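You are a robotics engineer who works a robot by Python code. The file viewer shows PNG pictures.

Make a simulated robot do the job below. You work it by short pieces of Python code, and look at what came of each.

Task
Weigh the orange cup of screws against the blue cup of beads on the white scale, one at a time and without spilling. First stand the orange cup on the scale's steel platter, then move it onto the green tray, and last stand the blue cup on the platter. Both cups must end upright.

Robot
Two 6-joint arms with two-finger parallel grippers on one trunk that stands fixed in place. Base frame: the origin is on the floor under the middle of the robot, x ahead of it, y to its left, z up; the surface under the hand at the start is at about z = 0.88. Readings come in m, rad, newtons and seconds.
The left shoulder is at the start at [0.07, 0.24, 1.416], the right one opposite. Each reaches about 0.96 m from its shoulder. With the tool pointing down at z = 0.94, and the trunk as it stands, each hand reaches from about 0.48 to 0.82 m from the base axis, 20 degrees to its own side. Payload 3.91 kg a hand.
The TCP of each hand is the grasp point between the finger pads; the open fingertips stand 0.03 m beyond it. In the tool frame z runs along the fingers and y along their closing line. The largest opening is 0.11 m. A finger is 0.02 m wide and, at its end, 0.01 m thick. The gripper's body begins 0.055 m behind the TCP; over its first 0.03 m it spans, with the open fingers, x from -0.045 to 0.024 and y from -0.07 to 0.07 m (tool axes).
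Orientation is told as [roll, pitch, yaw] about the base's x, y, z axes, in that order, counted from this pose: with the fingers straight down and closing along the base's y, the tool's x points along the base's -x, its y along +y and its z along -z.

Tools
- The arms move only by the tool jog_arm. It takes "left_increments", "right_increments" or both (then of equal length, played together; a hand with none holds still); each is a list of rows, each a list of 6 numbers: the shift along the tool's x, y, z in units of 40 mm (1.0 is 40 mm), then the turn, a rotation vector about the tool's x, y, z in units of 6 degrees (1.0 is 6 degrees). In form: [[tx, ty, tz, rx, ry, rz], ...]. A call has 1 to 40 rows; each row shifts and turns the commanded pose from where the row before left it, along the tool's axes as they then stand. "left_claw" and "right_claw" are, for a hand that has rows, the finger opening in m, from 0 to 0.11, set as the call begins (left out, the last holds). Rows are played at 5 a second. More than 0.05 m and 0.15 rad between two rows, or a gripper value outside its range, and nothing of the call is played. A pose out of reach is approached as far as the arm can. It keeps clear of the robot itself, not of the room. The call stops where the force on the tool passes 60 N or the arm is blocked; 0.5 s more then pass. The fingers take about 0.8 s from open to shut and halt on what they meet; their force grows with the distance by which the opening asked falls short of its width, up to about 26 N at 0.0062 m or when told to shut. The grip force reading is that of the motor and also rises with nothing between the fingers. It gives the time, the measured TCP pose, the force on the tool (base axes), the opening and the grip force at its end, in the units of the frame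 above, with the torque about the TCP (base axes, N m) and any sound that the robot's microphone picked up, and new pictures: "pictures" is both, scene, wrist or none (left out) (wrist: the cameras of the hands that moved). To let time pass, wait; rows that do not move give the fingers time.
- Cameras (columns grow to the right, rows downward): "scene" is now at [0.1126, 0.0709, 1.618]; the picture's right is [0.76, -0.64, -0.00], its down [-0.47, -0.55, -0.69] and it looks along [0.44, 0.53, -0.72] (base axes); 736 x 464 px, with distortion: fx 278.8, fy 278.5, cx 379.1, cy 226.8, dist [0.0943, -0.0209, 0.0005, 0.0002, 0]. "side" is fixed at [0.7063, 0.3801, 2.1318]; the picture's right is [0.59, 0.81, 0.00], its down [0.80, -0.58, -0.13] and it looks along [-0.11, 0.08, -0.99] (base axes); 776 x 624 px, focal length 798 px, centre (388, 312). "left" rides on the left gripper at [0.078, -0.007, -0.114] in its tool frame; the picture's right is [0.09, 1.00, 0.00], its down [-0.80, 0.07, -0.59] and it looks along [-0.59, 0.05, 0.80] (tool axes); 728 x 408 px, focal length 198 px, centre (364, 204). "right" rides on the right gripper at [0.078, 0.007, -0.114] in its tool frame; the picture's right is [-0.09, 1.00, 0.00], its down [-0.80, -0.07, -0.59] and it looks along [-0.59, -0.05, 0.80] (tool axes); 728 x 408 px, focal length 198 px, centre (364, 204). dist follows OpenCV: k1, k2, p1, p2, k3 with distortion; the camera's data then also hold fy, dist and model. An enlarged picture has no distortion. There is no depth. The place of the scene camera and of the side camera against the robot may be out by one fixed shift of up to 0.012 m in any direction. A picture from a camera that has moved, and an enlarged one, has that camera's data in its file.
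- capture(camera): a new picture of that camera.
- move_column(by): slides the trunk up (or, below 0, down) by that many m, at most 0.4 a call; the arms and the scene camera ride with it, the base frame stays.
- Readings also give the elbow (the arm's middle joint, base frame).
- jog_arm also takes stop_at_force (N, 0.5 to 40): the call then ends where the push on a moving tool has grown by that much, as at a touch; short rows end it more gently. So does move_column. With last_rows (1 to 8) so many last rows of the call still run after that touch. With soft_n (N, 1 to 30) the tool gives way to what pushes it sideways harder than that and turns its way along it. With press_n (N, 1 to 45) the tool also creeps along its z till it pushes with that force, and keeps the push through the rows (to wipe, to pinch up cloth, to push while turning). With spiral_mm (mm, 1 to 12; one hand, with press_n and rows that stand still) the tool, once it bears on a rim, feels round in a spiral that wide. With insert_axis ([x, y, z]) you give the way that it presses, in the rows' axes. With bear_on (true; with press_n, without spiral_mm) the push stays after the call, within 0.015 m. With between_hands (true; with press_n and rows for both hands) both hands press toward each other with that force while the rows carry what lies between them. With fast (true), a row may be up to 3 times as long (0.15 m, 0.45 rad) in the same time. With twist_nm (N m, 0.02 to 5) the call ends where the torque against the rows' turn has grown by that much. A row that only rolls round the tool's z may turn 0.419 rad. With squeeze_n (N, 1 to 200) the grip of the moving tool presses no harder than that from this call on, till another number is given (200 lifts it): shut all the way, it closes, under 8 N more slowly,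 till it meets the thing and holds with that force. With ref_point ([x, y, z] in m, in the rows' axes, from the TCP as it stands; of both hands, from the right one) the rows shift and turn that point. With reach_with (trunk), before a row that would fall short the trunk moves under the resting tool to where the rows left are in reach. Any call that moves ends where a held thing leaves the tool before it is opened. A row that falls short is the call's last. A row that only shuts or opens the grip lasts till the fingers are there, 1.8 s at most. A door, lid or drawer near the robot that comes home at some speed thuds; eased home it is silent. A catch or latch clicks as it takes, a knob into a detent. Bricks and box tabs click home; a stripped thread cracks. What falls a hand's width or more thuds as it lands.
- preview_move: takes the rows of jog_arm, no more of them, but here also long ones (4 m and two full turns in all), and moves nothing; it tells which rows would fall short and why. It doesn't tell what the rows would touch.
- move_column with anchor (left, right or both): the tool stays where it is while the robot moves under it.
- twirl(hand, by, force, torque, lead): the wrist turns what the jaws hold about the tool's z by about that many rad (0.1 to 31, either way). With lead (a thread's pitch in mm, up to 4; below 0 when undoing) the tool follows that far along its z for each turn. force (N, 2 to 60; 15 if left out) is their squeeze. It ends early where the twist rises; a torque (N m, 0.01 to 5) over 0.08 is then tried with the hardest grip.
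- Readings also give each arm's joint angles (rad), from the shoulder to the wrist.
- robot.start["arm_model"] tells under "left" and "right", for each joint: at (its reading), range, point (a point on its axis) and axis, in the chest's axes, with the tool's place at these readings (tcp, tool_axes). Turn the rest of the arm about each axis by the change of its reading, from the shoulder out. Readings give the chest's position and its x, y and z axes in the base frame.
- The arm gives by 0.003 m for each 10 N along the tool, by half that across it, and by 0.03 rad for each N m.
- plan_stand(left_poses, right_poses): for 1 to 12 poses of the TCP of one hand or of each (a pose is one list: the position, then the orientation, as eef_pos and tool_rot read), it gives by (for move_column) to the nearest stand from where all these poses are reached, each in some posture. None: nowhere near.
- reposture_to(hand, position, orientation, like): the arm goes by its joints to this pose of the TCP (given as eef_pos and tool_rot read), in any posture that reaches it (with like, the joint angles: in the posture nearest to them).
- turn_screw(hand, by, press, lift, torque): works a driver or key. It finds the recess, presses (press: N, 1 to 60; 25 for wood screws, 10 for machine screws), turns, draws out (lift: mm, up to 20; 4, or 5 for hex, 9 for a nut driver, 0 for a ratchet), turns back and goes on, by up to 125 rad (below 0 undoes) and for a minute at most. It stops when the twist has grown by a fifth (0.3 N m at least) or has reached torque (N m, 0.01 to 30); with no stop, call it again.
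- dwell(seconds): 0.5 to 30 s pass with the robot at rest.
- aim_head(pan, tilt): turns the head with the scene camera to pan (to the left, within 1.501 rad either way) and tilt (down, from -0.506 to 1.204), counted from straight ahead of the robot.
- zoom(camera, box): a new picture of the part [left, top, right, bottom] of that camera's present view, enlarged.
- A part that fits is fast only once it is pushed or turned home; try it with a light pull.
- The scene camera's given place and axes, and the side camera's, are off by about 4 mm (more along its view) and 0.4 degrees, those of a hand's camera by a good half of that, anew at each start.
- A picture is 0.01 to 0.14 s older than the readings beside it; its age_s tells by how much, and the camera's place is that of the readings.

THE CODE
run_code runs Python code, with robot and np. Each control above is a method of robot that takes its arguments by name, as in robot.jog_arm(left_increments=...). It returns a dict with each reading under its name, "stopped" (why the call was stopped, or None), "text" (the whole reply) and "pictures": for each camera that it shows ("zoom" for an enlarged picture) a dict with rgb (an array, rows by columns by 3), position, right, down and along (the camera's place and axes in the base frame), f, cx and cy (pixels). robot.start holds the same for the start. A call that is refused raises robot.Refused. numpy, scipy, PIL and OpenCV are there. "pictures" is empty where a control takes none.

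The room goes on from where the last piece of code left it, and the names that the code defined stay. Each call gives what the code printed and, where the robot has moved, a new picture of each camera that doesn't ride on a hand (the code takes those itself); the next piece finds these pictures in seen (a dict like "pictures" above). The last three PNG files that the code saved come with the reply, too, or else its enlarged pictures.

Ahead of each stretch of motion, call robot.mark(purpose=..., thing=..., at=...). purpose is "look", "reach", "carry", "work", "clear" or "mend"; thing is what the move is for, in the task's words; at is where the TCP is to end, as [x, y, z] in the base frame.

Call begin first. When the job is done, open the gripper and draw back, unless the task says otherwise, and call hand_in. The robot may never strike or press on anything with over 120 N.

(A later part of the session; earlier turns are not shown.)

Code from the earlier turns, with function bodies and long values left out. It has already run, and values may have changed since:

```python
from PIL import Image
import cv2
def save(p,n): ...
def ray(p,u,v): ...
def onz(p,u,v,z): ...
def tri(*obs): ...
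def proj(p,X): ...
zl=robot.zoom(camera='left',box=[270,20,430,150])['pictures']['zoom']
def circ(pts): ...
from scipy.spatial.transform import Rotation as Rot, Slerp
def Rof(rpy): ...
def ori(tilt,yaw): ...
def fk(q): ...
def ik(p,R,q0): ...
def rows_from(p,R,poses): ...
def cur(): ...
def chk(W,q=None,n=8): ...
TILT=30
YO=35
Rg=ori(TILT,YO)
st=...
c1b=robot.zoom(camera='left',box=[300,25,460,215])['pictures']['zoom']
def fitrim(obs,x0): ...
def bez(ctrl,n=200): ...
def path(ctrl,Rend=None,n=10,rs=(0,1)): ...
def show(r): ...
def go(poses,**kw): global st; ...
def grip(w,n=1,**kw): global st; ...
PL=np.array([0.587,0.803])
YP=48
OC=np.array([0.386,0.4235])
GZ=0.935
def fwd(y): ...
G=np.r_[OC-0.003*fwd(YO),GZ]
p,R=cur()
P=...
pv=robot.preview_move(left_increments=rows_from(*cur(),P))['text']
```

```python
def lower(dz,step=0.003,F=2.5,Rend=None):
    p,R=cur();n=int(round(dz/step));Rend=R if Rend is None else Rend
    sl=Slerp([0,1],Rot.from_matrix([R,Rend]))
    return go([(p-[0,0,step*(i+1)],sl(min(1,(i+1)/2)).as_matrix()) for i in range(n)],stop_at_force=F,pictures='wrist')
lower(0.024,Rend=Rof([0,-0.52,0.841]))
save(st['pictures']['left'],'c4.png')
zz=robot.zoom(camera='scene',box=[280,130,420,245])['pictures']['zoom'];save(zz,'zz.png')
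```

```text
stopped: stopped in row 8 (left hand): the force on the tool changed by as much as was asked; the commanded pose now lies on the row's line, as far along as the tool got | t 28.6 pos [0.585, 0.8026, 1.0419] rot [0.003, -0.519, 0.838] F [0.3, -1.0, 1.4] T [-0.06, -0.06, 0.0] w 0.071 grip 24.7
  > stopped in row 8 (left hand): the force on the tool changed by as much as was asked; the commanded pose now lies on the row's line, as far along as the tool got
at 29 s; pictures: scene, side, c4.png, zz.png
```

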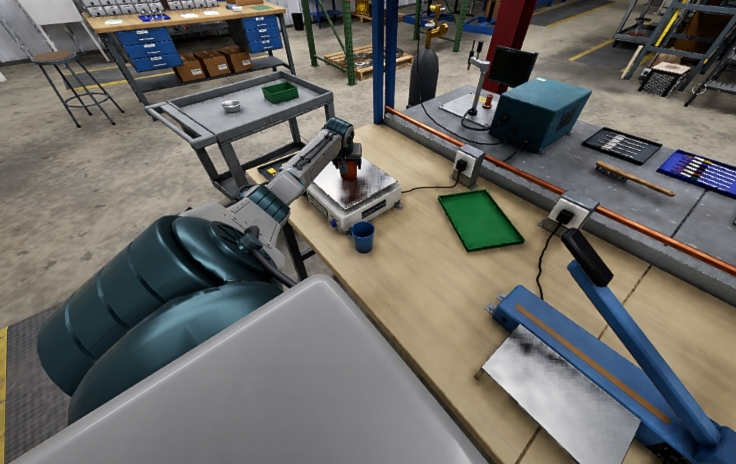

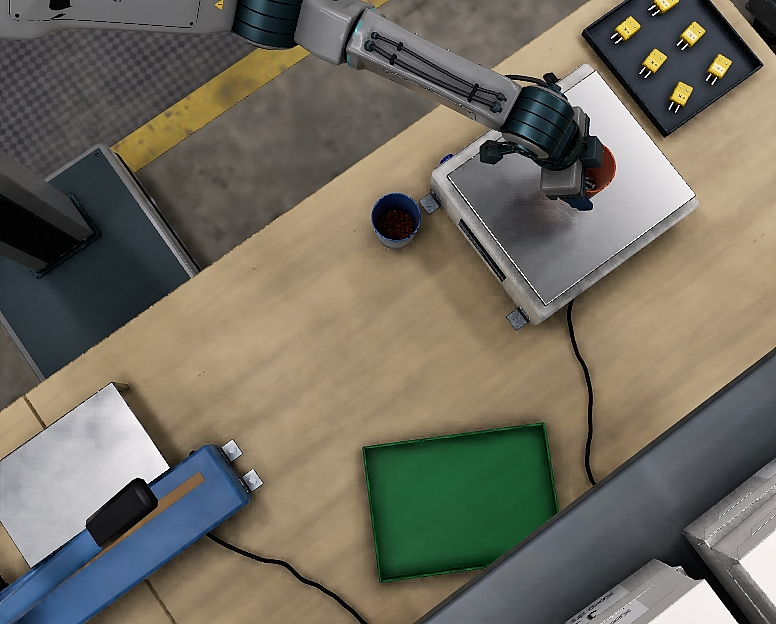

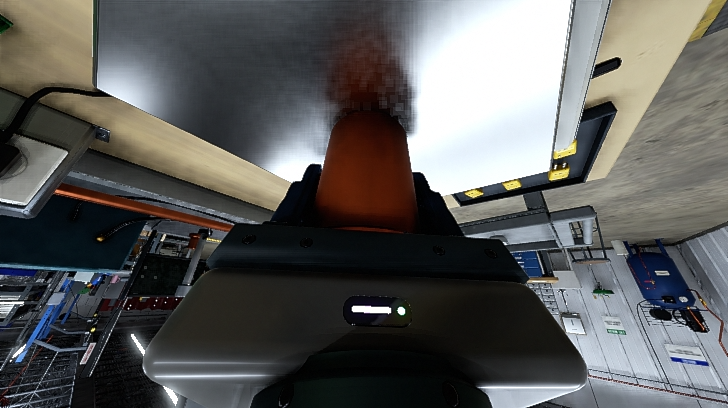

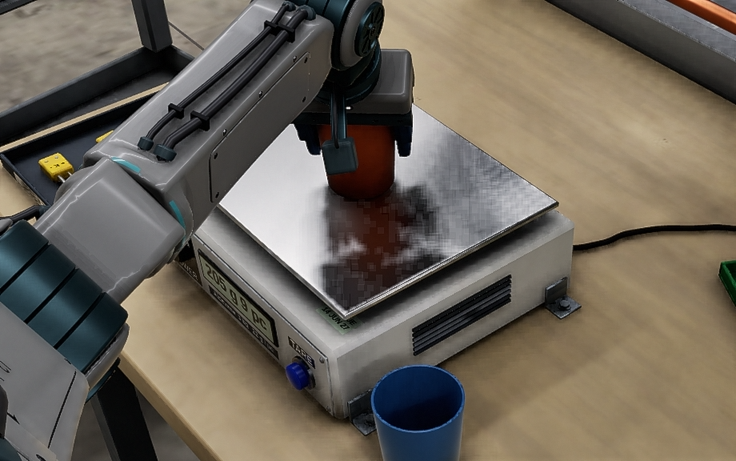

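```python
GP,RP=cur()
back=GP-RP[:,2]*0.05+np.array([0,0,0.02])
robot.mark(purpose='clear',thing='orange cup of screws on the steel platter',at=[float(x) for x in back])
grip(0.11)
go(path([back],None,n=5))
st=robot.dwell(seconds=1.5);show(st)
save(robot.capture(camera='left')['pictures']['left'],'c4.png')
zz=robot.zoom(camera='scene',box=[280,130,420,245])['pictures']['zoom'];save(zz,'zz.png')
zd=robot.zoom(camera='scene',box=[305,188,345,228])['pictures']['zoom'];save(zd,'zd.png')
```

```text
stopped: None | t 29.5 pos [0.5846, 0.8036, 1.0421] rot [0.003, -0.517, 0.838] F [0.2, -0.9, 0.7] T [0.02, 0.01, -0.01] w 0.1099 grip 0.2
stopped: None | t 30.9 pos [0.5699, 0.7842, 1.1037] rot [0.003, -0.519, 0.838] F [0.0, -0.6, 0.9] T [0.02, -0.01, 0.02] w 0.1099 grip 0.2
stopped: None | t 32.4 pos [0.5699, 0.7843, 1.1038] rot [0.003, -0.519, 0.838] F [0.7, 0.8, 0.8] T [-0.01, -0.01, -0.03] w 0.1099 grip 0.0
at 32 s; pictures: scene, side, c4.png, zz.png, zd.png
```

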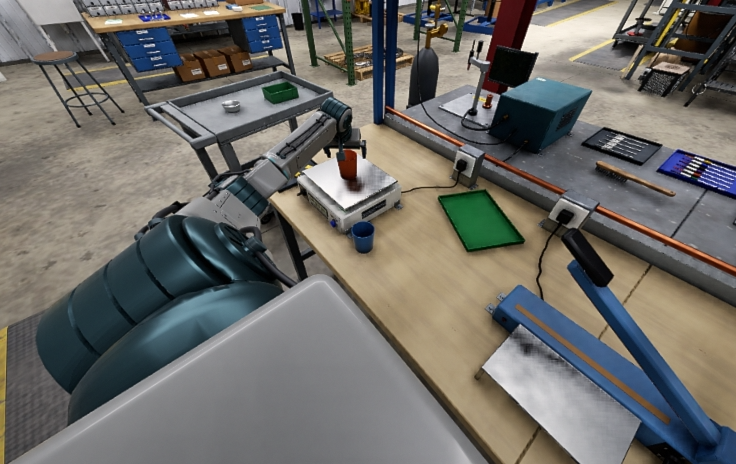

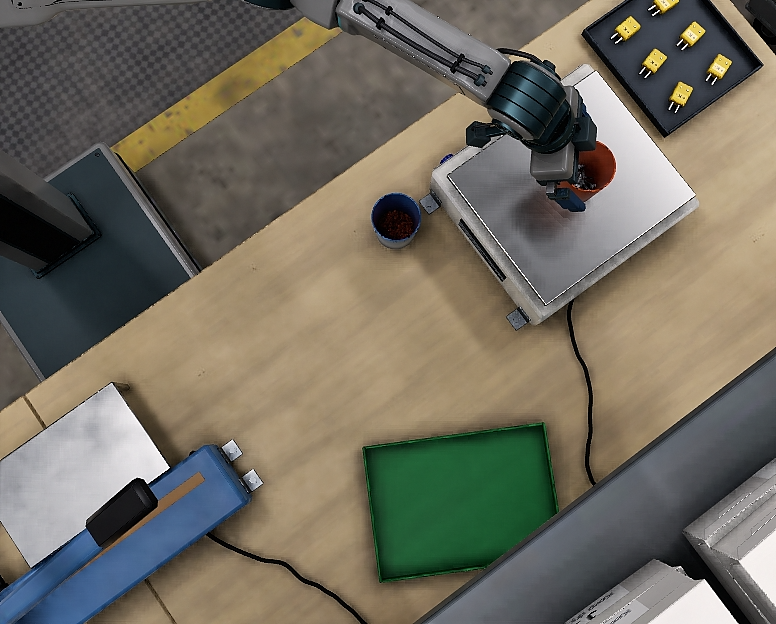

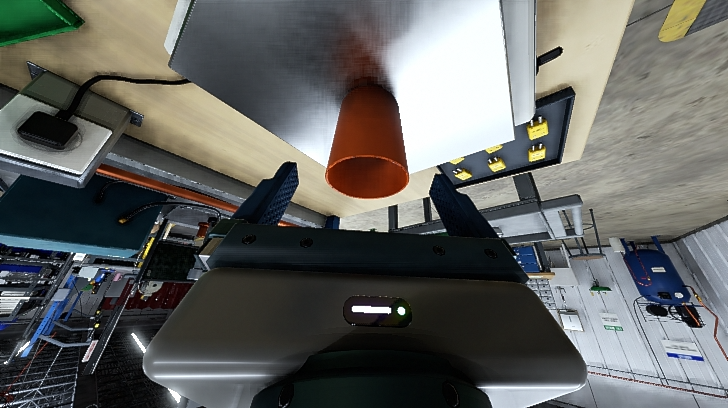

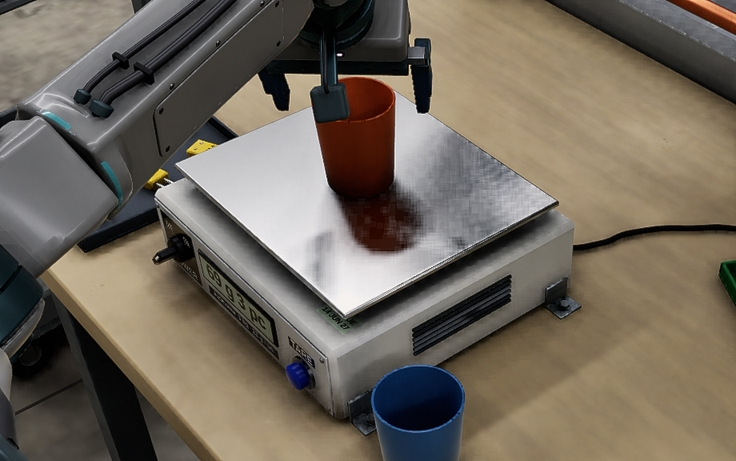

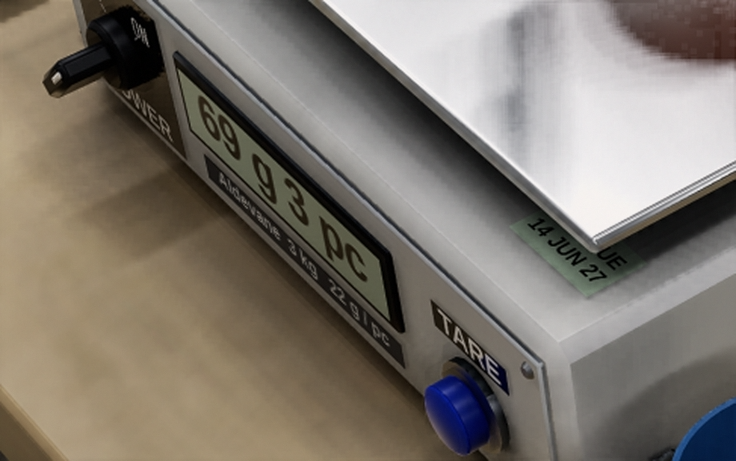

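```python
robot.mark(purpose='reach',thing='orange cup of screws',at=[float(x) for x in GP])
go(path([GP+[0,0,0.0005]],RP,n=5))
grip(0.0,pictures='wrist');save(st['pictures']['left'],'c4.png')
ZG2=st['left_eef_pos'][2]
```

```text
stopped: None | t 33.8 pos [0.5823, 0.8017, 1.0439] rot [0.003, -0.517, 0.838] F [0.3, 0.0, -0.3] T [-0.02, -0.01, 0.0] w 0.1099 grip 0.2
stopped: None | t 35.1 pos [0.582, 0.8014, 1.0436] rot [0.001, -0.515, 0.841] F [-0.5, 0.4, 0.5] T [0.02, -0.02, -0.03] w 0.0709 grip 24.7
at 35 s; pictures: scene, side, c4.png
```

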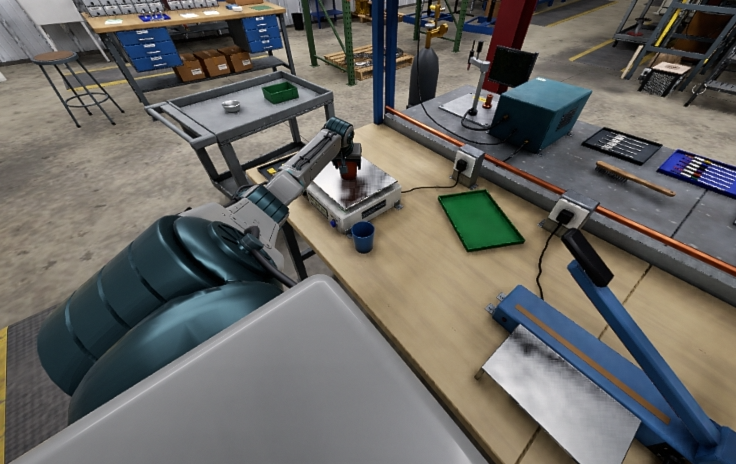

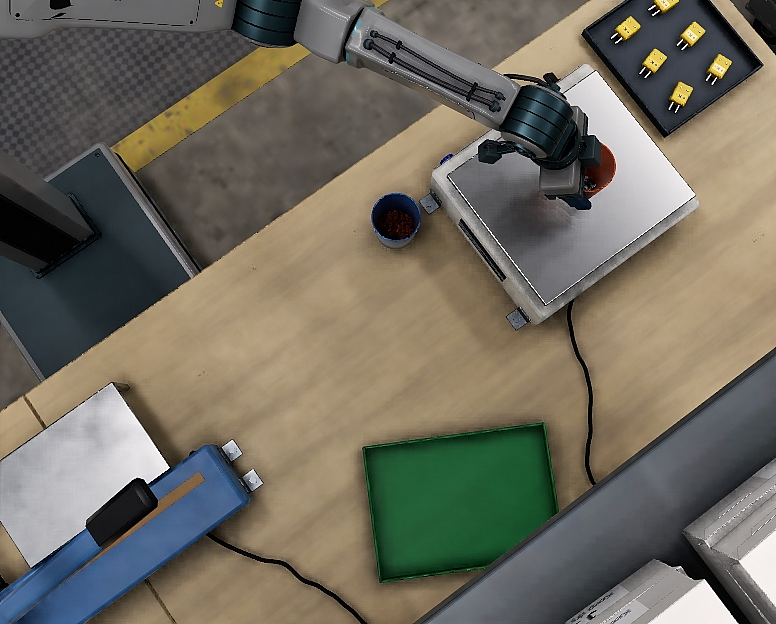

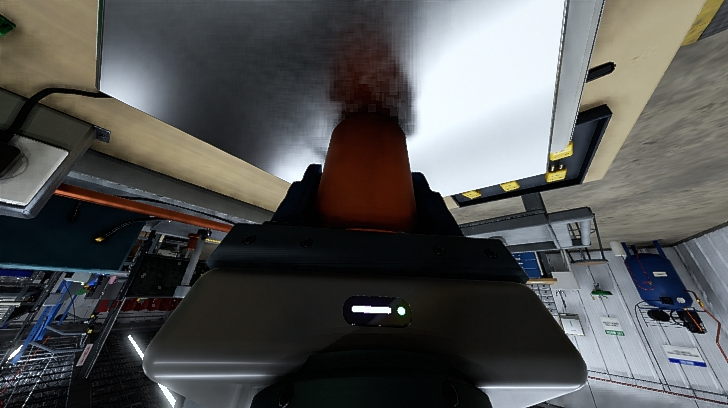

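```python
TR=np.array([0.83,0.397]);YT=13
p,R=cur()
RT=Rof([0,-0.517,np.radians(YT)])
P=path([p+[0,0,0.05],[0.65,0.73,1.11],[0.775,0.53,1.09],[*TR,1.02],[*TR,0.954]],RT,n=24,rs=(0.08,0.85))
for a,_ in P[::2]: print(a)
pv=robot.preview_move(left_increments=rows_from(*cur(),P+[(np.r_[TR,0.93],RT)]))['text'];print(pv)
if 'every row' in pv:
    robot.mark(purpose='carry',thing='orange cup of screws onto the green tray',at=[float(TR[0]),float(TR[1]),0.939])
    go(P,pictures='wrist');save(st['pictures']['left'],'c4.png')
    zz=robot.zoom(camera='scene',box=[425,170,545,265])['pictures']['zoom'];save(zz,'zz.png')
```

```text
[0.582  0.8014 1.046 ]
[0.5846 0.7987 1.0648]
[0.6017 0.7795 1.0902]
[0.6342 0.7402 1.1013]
[0.6723 0.6887 1.1023]
[0.7115 0.629  1.0974]
[0.7486 0.5659 1.0857]
[0.7808 0.5047 1.0671]
[0.8059 0.4518 1.0412]
[0.8223 0.415  1.0081]
[0.829  0.3995 0.9754]
[0.83   0.397  0.9564]
every row is in reach
stopped: None | t 40.8 pos [0.8324, 0.3979, 0.9529] rot [0.002, -0.511, 0.23] F [0.2, -0.8, -0.5] T [-0.02, -0.04, 0.0] w 0.0709 grip 24.9
at 41 s; pictures: scene, side, c4.png, zz.png
```

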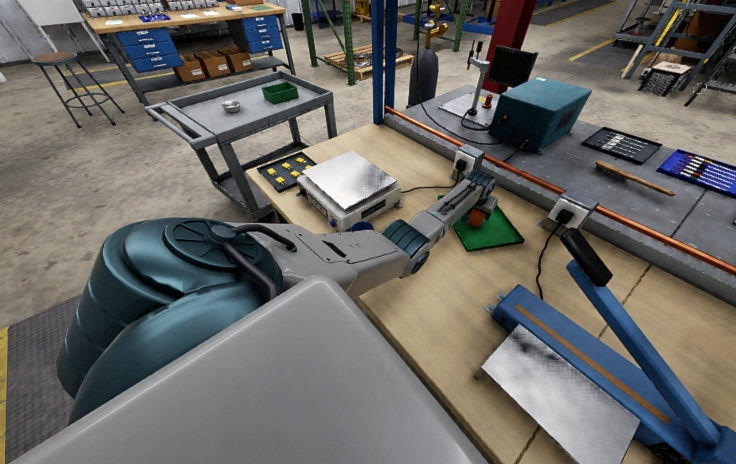

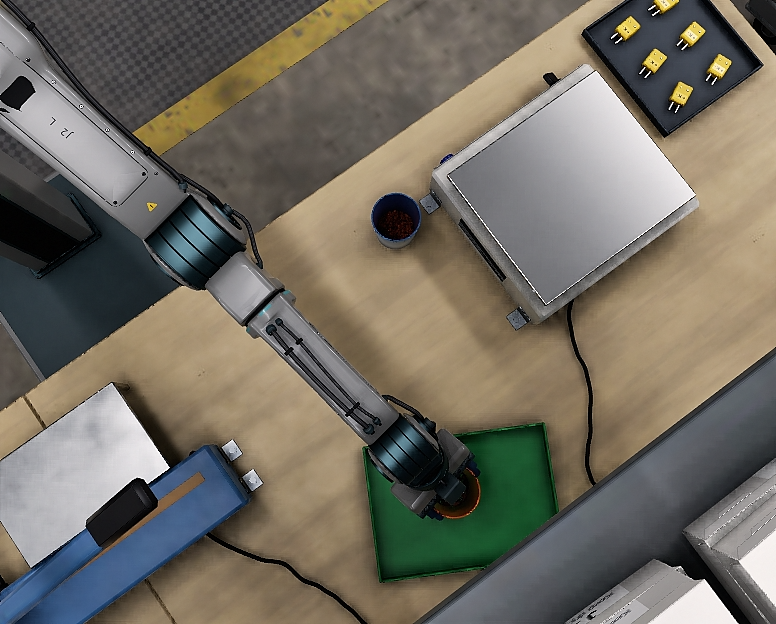

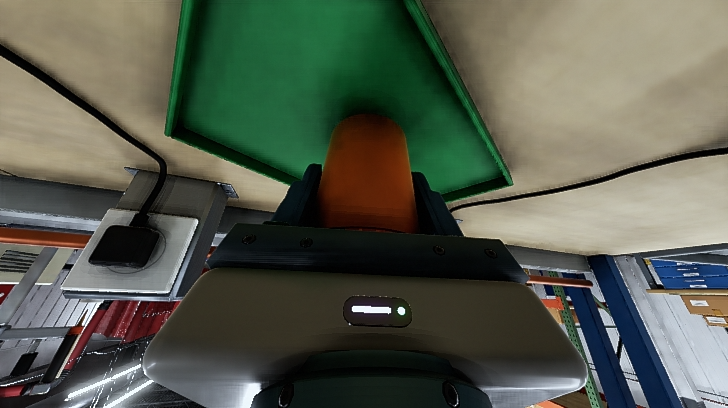

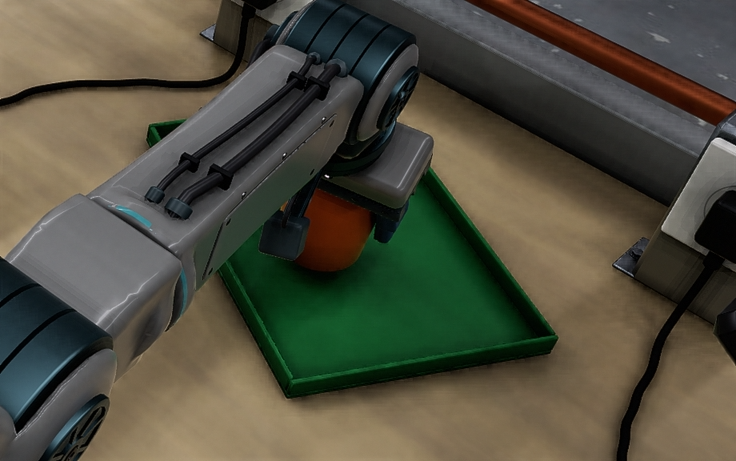

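```python
lower(0.024,Rend=Rof([0,-0.516,0.23]))
save(st['pictures']['left'],'c4.png')
# blue cup from the earlier hand pictures
obsb=[(zl,[(417,315),(478,251),(536,311),(474,377)]),(c1b,[(368,378),(416,358),(464,378),(416,398)])]
print(fitrim(obsb,[0.47,0.57,0.966,0.037]))
```

```text
stopped: stopped in row 7 (left hand): the force on the tool changed by as much as was asked; the commanded pose now lies on the row's line, as far along as the tool got | t 42.8 pos [0.8315, 0.398, 0.9373] rot [0.0, -0.52, 0.231] F [-0.3, 0.3, 1.3] T [-0.02, 0.06, 0.04] w 0.0709 grip 25.0
  > stopped in row 7 (left hand): the force on the tool changed by as much as was asked; the commanded pose now lies on the row's line, as far along as the tool got
(array([0.4704, 0.57  , 0.9662, 0.0369]), array([ 0.0001, -0.0004, -0.0006,  0.0004, -0.001 ,  0.0008,  0.0001,
        0.0005]))
at 43 s; pictures: scene, side, c4.png
```

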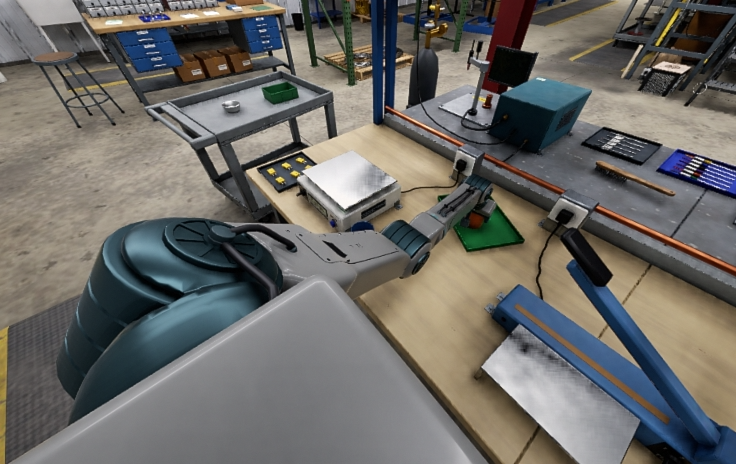

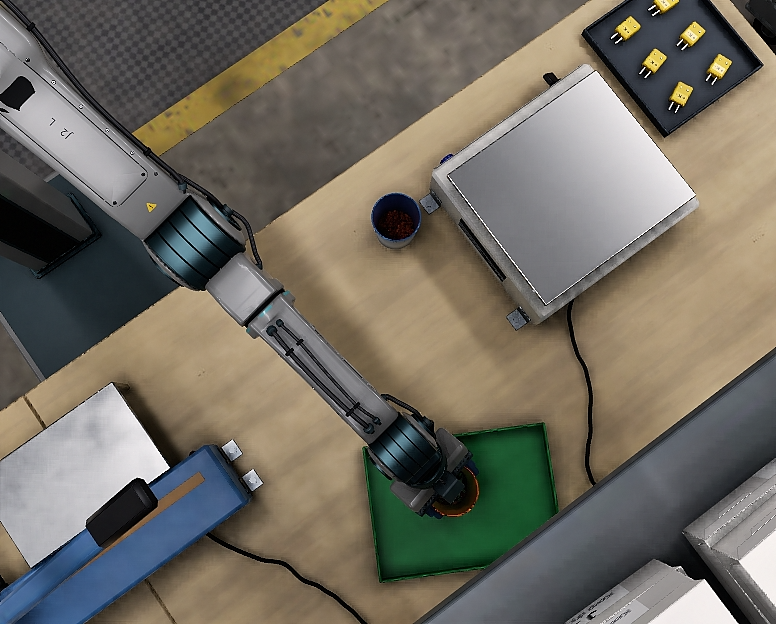

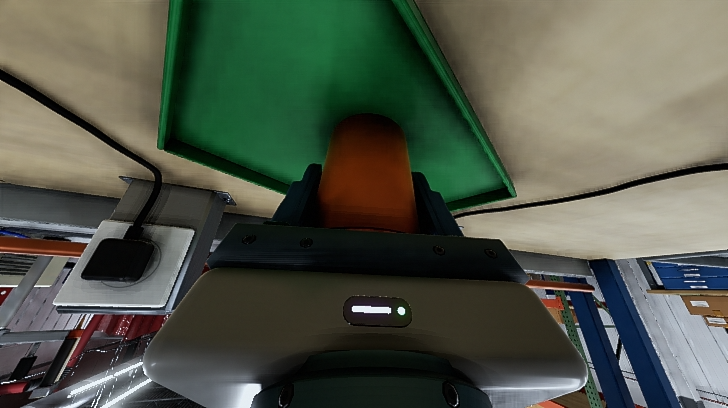

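```python
BC=np.array([0.4704,0.570]);YB=55
RB=ori(TILT,YB)
GB=np.r_[BC-0.004*fwd(YB),0.935]
preB=GB+np.r_[-0.015*fwd(YB),0.09]
p,R=cur()
ctrl=[p-R[:,2]*0.06+[0,0,0.03],[0.755,0.39,1.065],[0.55,0.48,1.075],preB+[0.005,-0.005,0.035],preB]
P=path(ctrl,RB,n=20,rs=(0.2,0.9))
for a,_ in P: print(a)
chk([P[5],P[10],P[14],P[-1],(GB,RB),(GB+[0.02,0,0.14],RB),([0.55,0.68,1.10],RB),([*PL,1.09],ori(TILT,50))])
pv=robot.preview_move(left_increments=rows_from(*cur(),P+[(GB,RB)]))['text'];print(pv)
if 'every row' in pv:
    robot.mark(purpose='clear',thing='orange cup of screws on the green tray',at=[float(x) for x in P[6][0]])
    grip(0.11)
    robot.mark(purpose='reach',thing='blue cup of beads',at=[float(x) for x in GB])
    go(path(ctrl,RB,n=20,rs=(0.2,0.9)),pictures='wrist');c8=st['pictures']['left'];save(c8,'c4.png')
    uv=proj(c8,np.r_[BC,0.966])[0]
    c8z=robot.zoom(camera='left',box=[int(uv[0]-110),int(max(0,uv[1]-70)),int(uv[0]+110),int(uv[1]+70)])['pictures']['zoom']
    im=c8z['rgb'].copy()
    for u,v in proj(c8z,[[BC[0]+0.0368*np.cos(a),BC[1]+0.0368*np.sin(a),0.966] for a in np.linspace(0,6.28,24)]): cv2.circle(im,(int(u),int(v)),2,(255,255,0),-1)
    Image.fromarray(im).save('c8z.png')
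    zz=robot.zoom(camera='side',box=[340,400,590,600])['pictures']['zoom'];save(zz,'zz.png')
```

```text
[0.8305 0.3978 0.9402]
[0.8274 0.3971 0.9486]
[0.822  0.396  0.9624]
[0.814  0.3947 0.9809]
[0.8022 0.3935 1.0031]
[0.7845 0.3938 1.0265]
[0.7583 0.3981 1.0457]
[0.7258 0.4076 1.0571]
[0.6911 0.4204 1.0638]
[0.6557 0.4352 1.0678]
[0.6208 0.4515 1.0697]
[0.5873 0.4687 1.0701]
[0.5562 0.4863 1.0693]
[0.5283 0.5037 1.0672]
[0.5042 0.5201 1.0631]
[0.4846 0.5343 1.0565]
[0.4705 0.5452 1.047 ]
[0.4628 0.5515 1.0362]
[0.46   0.5539 1.0279]
[0.4595 0.5544 1.025 ]
[0.7845 0.3938 1.0265] q [ 0.69  0.22  0.    1.12  0.11 -1.31  0.14] err 0.0000 elbow [0.34 0.33 1.12] wrist [0.69 0.37 1.19]
[0.6208 0.4515 1.0697] q [ 0.36  0.43  0.    1.73  0.13 -1.66  0.6 ] err 0.0000 elbow [0.22 0.41 1.07] wrist [0.54 0.4  1.23]
[0.5042 0.5201 1.0631] q [ 0.07  0.76  0.    1.95  0.33 -1.68  1.07] err 0.0000 elbow [0.11 0.52 1.12] wrist [0.45 0.45 1.23]
[0.4595 0.5544 1.025 ] q [-0.13  0.92  0.    1.95  0.42 -1.5   1.25] err 0.0000 elbow [0.06 0.57 1.17] wrist [0.41 0.48 1.19]
[0.4681 0.5667 0.935 ] q [-0.12  0.74  0.    1.74  0.26 -1.34  1.13] err 0.0000 elbow [0.05 0.52 1.11] wrist [0.41 0.49 1.1 ]
[0.4881 0.5667 1.075 ] q [-0.    0.96  0.    1.93  0.49 -1.59  1.2 ] err 0.0000 elbow [0.09 0.58 1.18] wrist [0.43 0.49 1.24]
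[0.55 0.68 1.1 ] q [ 0.23  0.98  0.    1.56  0.55 -1.48  0.92] err 0.0000 elbow [0.14 0.58 1.2 ] wrist [0.5  0.6  1.26]
[0.587 0.803 1.09 ] q [ 0.5   0.94  0.    1.05  0.56 -1.26  0.47] err 0.0000 elbow [0.2  0.57 1.21] wrist [0.53 0.73 1.25]
every row is in reach
stopped: None | t 43.7 pos [0.8319, 0.3984, 0.9372] rot [0.0, -0.52, 0.231] F [-0.4, -0.7, -0.1] T [0.0, 0.02, 0.03] w 0.1096 grip 0.2
stopped: None | t 48.8 pos [0.4585, 0.5573, 1.0254] rot [-0.002, -0.524, 0.962] F [-0.9, -0.2, 0.4] T [-0.01, 0.03, 0.0] w 0.1096 grip 0.0
at 49 s; pictures: scene, side, c4.png, c8z.png, zz.png
```

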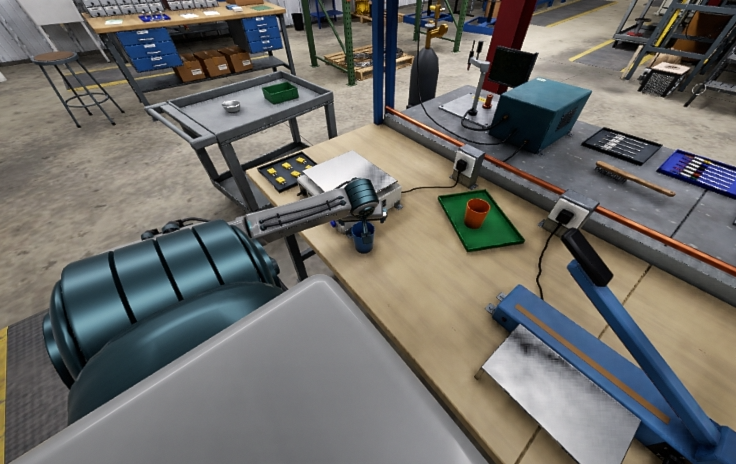

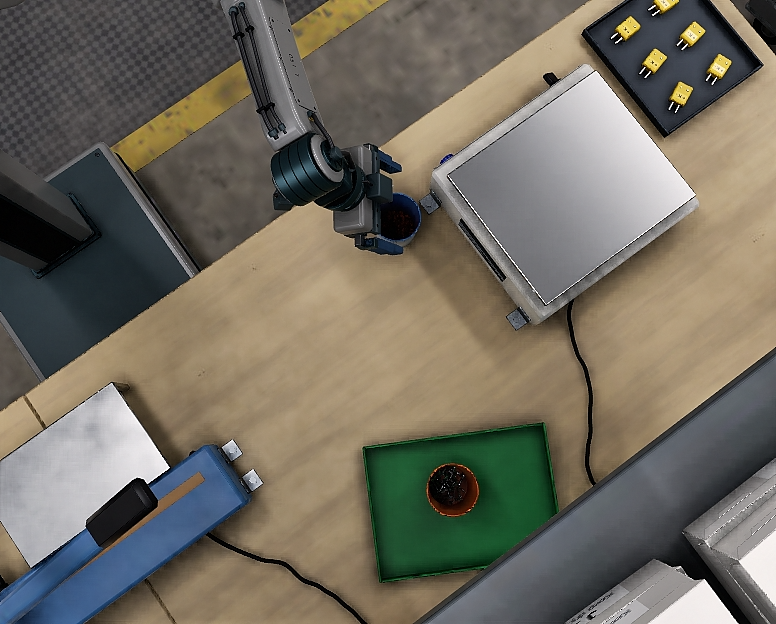

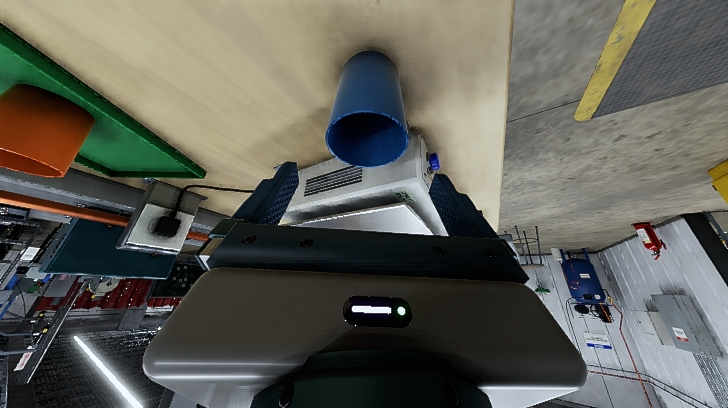

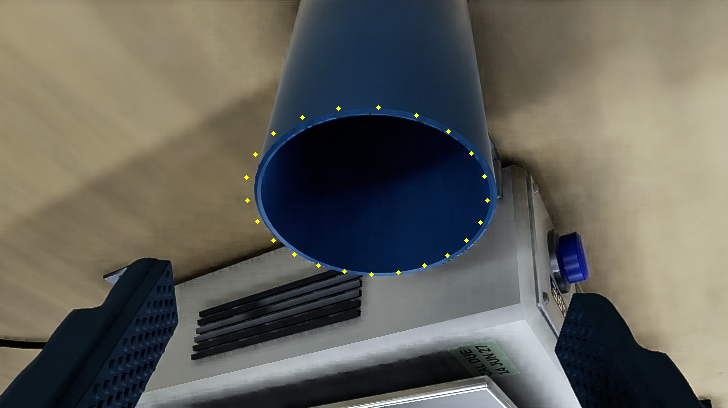

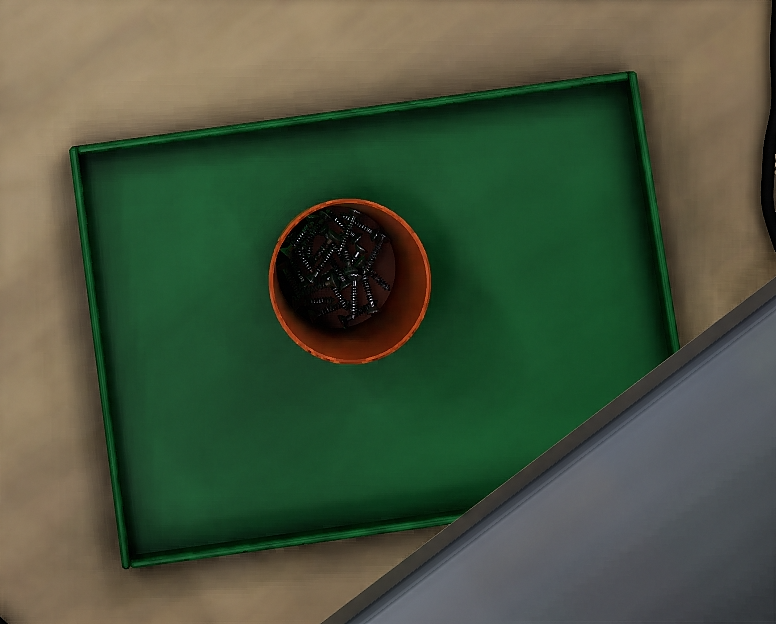

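```python
GB2=GB+RB[:,1]*0.0018
go(path([GB2+[-0.001,-0.001,0.04],GB2],RB,n=7),pictures='wrist');save(st['pictures']['left'],'c9.png')
if st['stopped'] is None and np.linalg.norm(np.array(st['left_eef_pos'])-GB2)<0.005:
    grip(0.0,pictures='wrist');save(st['pictures']['left'],'c10.png')
zz=robot.zoom(camera='side',box=[340,160,460,280])['pictures']['zoom'];save(zz,'zz.png')
```

```text
stopped: None | t 50.7 pos [0.4663, 0.5662, 0.9371] rot [-0.002, -0.524, 0.962] F [-0.6, -0.3, 1.0] T [0.0, -0.04, -0.01] w 0.1096 grip 0.1
stopped: None | t 52.1 pos [0.4668, 0.5661, 0.9368] rot [0.001, -0.52, 0.96] F [-0.3, -0.6, 0.9] T [0.02, 0.03, -0.01] w 0.071 grip 24.8
at 52 s; pictures: scene, side, c9.png, c10.png, zz.png
```

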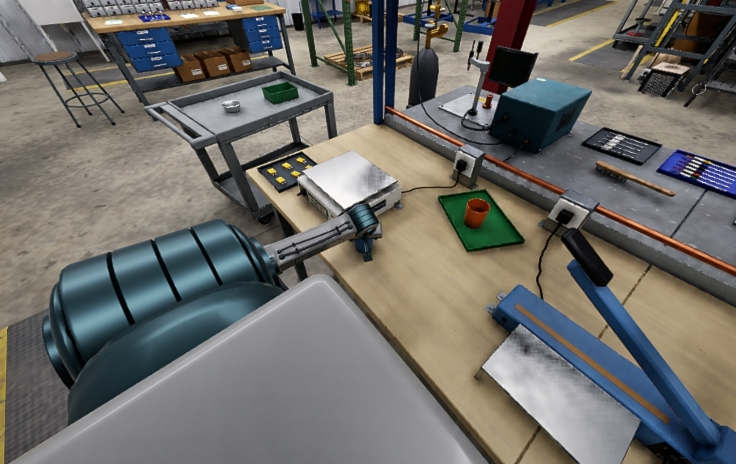

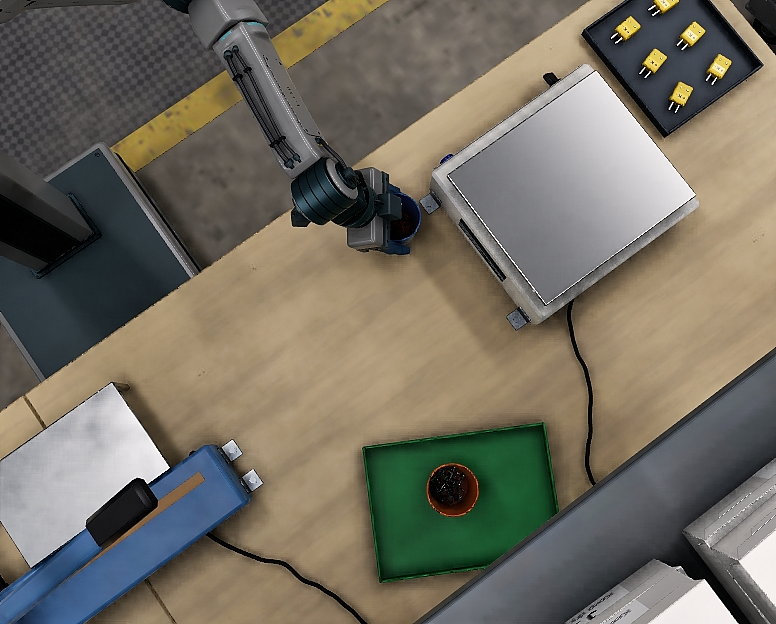

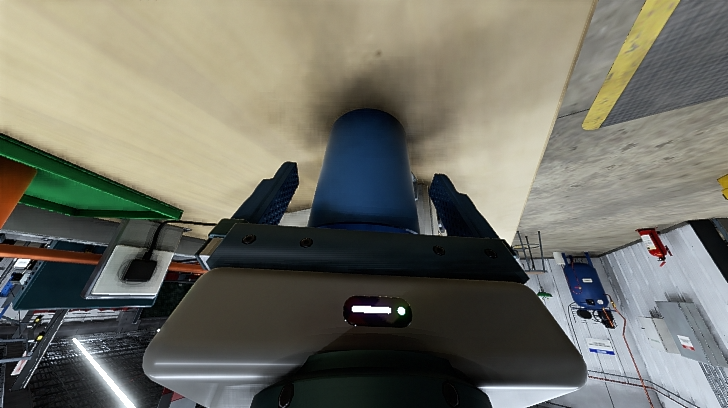

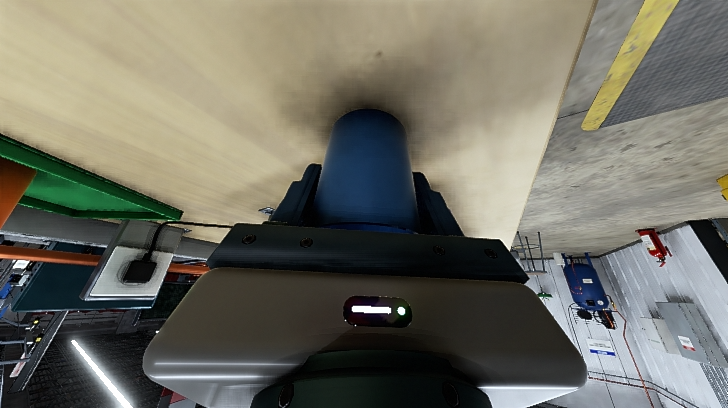

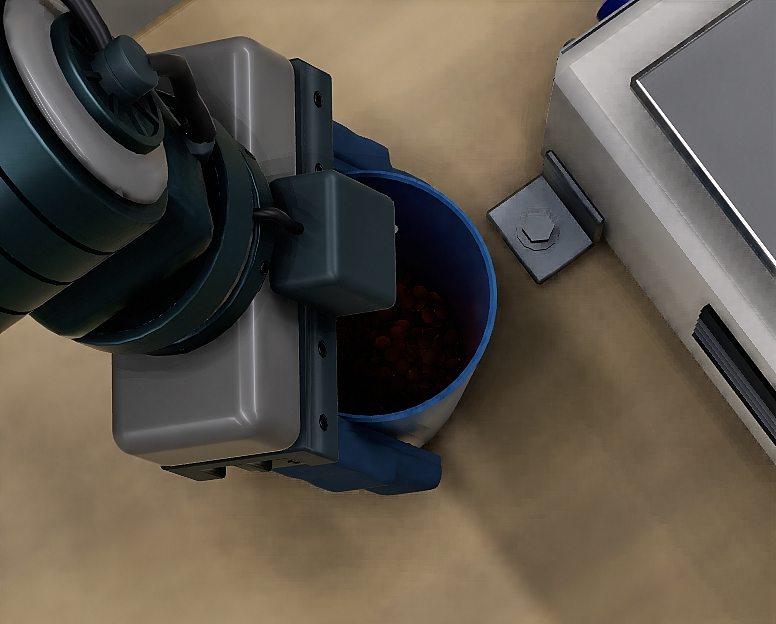

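```python
p,R=cur()
PB=np.array([0.585,0.801]);RE=Rof([0,-0.518,np.radians(50)])
P=path([p+[0,0,0.08],p+[0.008,0,0.165],[0.54,0.68,1.115],[*PB,1.105],[*PB,1.058]],RE,n=22,rs=(0.2,0.85))
for a,_ in P[::2]: print(a)
pv=robot.preview_move(left_increments=rows_from(*cur(),P))['text'];print(pv)
if 'every row' in pv:
    robot.mark(purpose='carry',thing='blue cup of beads onto the steel platter',at=[float(PB[0]),float(PB[1]),1.044])
    go(P,pictures='wrist');save(st['pictures']['left'],'c4.png')
    zz=robot.zoom(camera='scene',box=[280,130,420,245])['pictures']['zoom'];save(zz,'zz.png')
```

```text
[0.4668 0.5661 0.9389]
[0.4669 0.5661 0.9558]
[0.4676 0.5664 0.9883]
[0.4707 0.5687 1.0334]
[0.4837 0.5851 1.0828]
[0.5109 0.6311 1.1063]
[0.5371 0.6841 1.1103]
[0.5587 0.7342 1.1081]
[0.575  0.7749 1.0975]
[0.5836 0.7972 1.0764]
[0.585  0.801  1.0601]
every row is in reach
stopped: None | t 56.9 pos [0.5861, 0.8012, 1.0578] rot [-0.002, -0.524, 0.871] F [0.2, -1.3, -1.1] T [0.02, 0.01, -0.02] w 0.071 grip 24.7
at 57 s; pictures: scene, side, c4.png, zz.png
```

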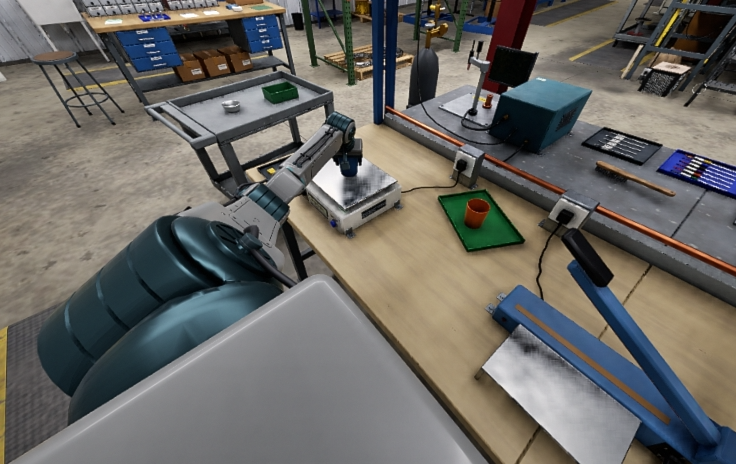

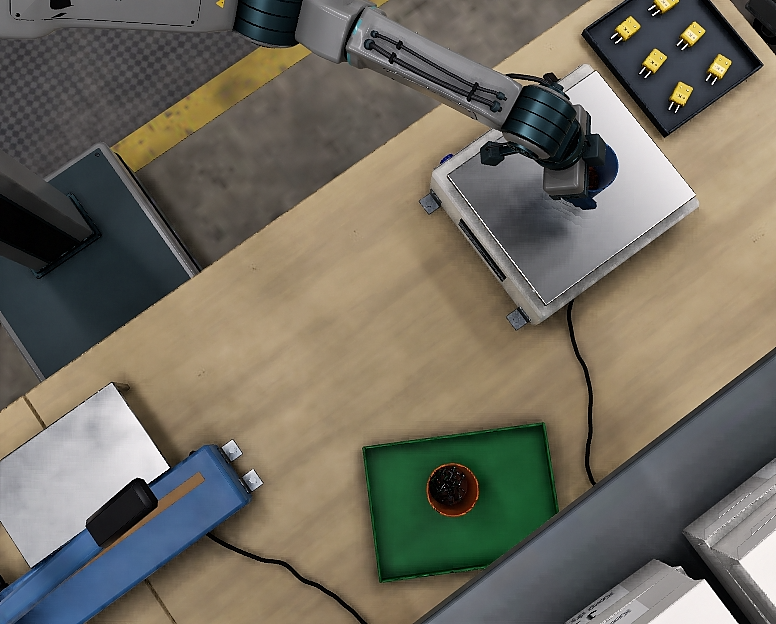

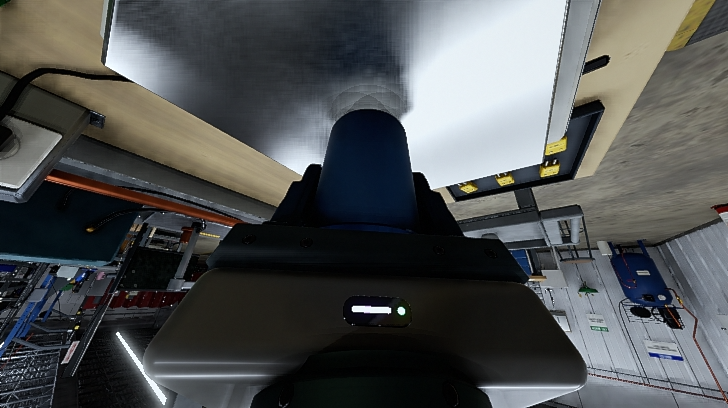

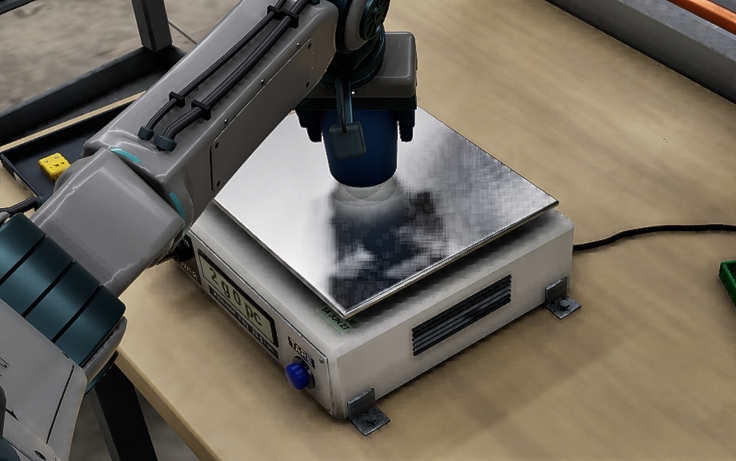

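```python
zd=robot.zoom(camera='scene',box=[305,188,345,228])['pictures']['zoom'];save(zd,'zd.png')
zz=robot.zoom(camera='side',box=[410,50,710,340])['pictures']['zoom'];save(zz,'zz.png')
zy=robot.zoom(camera='left',box=[80,0,620,220])['pictures']['zoom'];save(zy,'zy.png')
```

```text
at 57 s; pictures: zd.png, zz.png, zy.png
```

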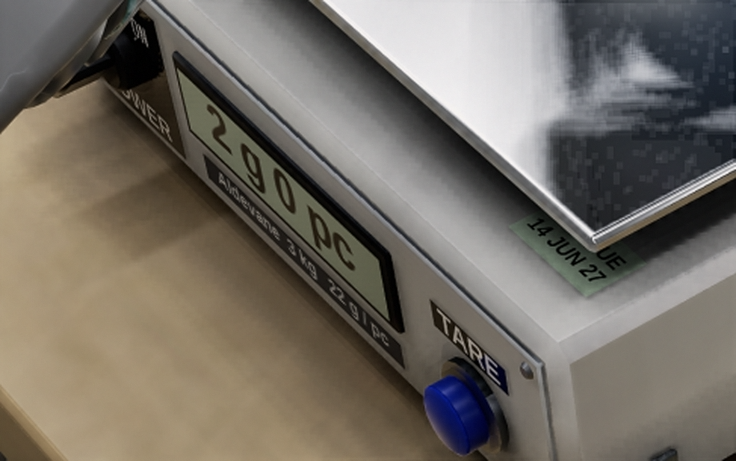

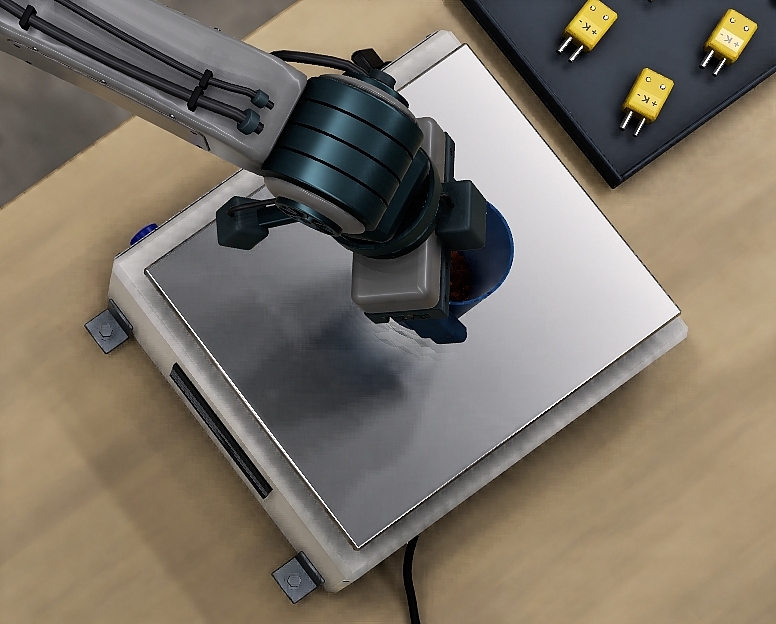

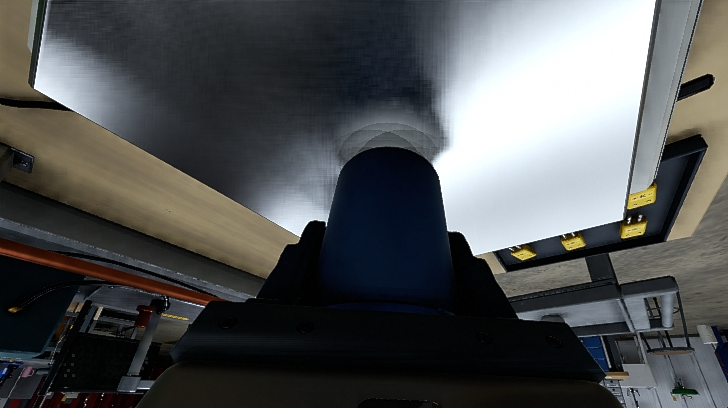

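```python
lower(0.024,Rend=Rof([0,-0.519,0.871]))
save(st['pictures']['left'],'c4.png')
zd=robot.zoom(camera='scene',box=[280,130,420,245])['pictures']['zoom'];save(zd,'zd.png')
```

```text
stopped: stopped in row 7 (left hand): the force on the tool changed by as much as was asked; the commanded pose now lies on the row's line, as far along as the tool got | t 58.8 pos [0.5889, 0.8007, 1.0437] rot [0.002, -0.517, 0.869] F [0.0, 0.5, 1.5] T [0.0, -0.07, 0.0] w 0.071 grip 24.7
  > stopped in row 7 (left hand): the force on the tool changed by as much as was asked; the commanded pose now lies on the row's line, as far along as the tool got
at 59 s; pictures: scene, side, c4.png, zd.png
```

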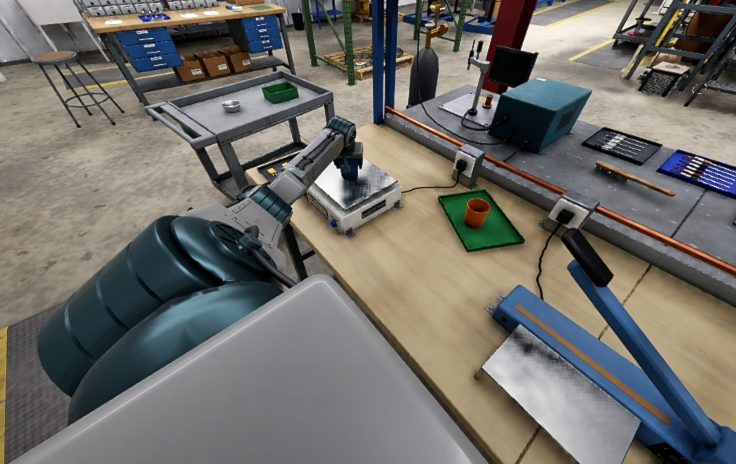

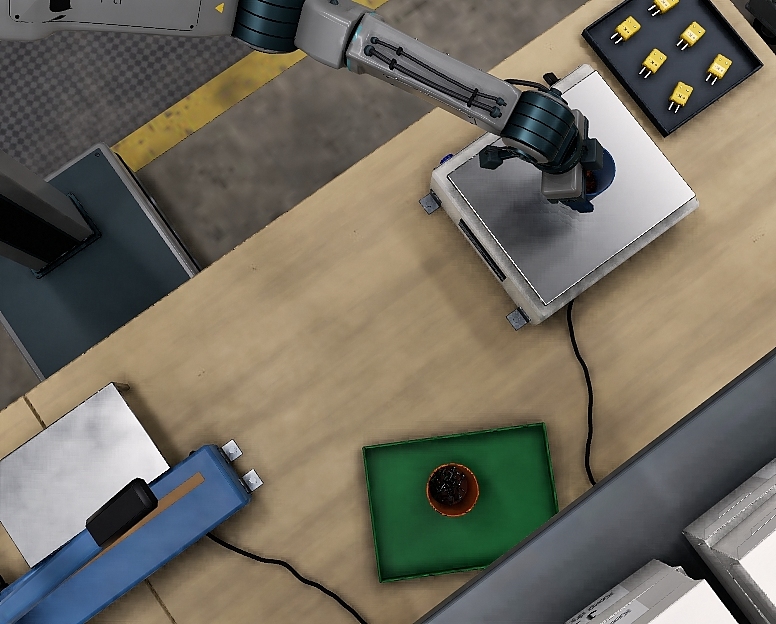

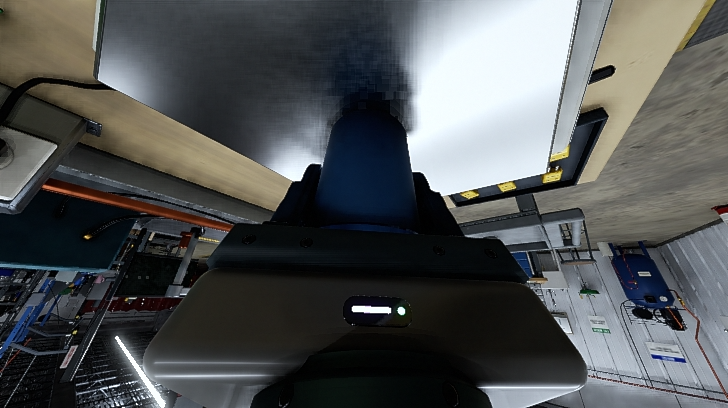

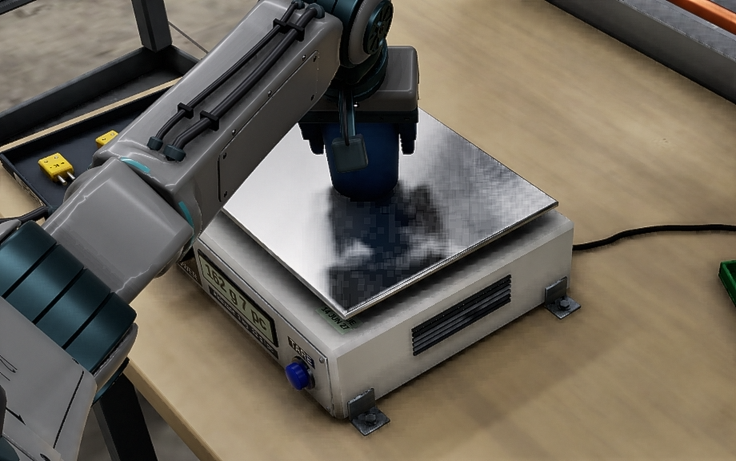

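```python
p,R=cur()
end=np.array([0.54,0.70,1.19])
ctrl=[p-R[:,2]*0.07+[0,0,0.025],end]
pv=robot.preview_move(left_increments=rows_from(*cur(),path(ctrl,None,n=9)))['text'];print(pv)
if 'every row' in pv:
    robot.mark(purpose='clear',thing='blue cup of beads on the steel platter',at=[float(x) for x in end])
    grip(0.11)
    go(path(ctrl,None,n=9))
    st=robot.dwell(seconds=1.5);show(st)
    zd=robot.zoom(camera='scene',box=[305,188,345,228])['pictures']['zoom'];save(zd,'zd.png')
    zz=robot.zoom(camera='side',box=[410,50,710,340])['pictures']['zoom'];save(zz,'zz.png')
    zy=robot.zoom(camera='scene',box=[280,130,540,310])['pictures']['zoom'];save(zy,'zy.png')
```

```text
every row is in reach
stopped: None | t 59.5 pos [0.5863, 0.8007, 1.0435] rot [0.0, -0.515, 0.87] F [-0.5, 0.4, 0.6] T [-0.02, 0.04, 0.04] w 0.1099 grip 0.1
stopped: None | t 61.8 pos [0.5397, 0.6971, 1.1889] rot [0.002, -0.515, 0.87] F [0.1, -0.4, -0.1] T [0.03, 0.02, -0.02] w 0.1099 grip 0.1
stopped: None | t 63.3 pos [0.5397, 0.6971, 1.1889] rot [0.0, -0.515, 0.871] F [0.2, 0.6, -0.6] T [-0.02, 0.0, -0.01] w 0.1099 grip 0.1
at 63 s; pictures: scene, side, zd.png, zz.png, zy.png
```

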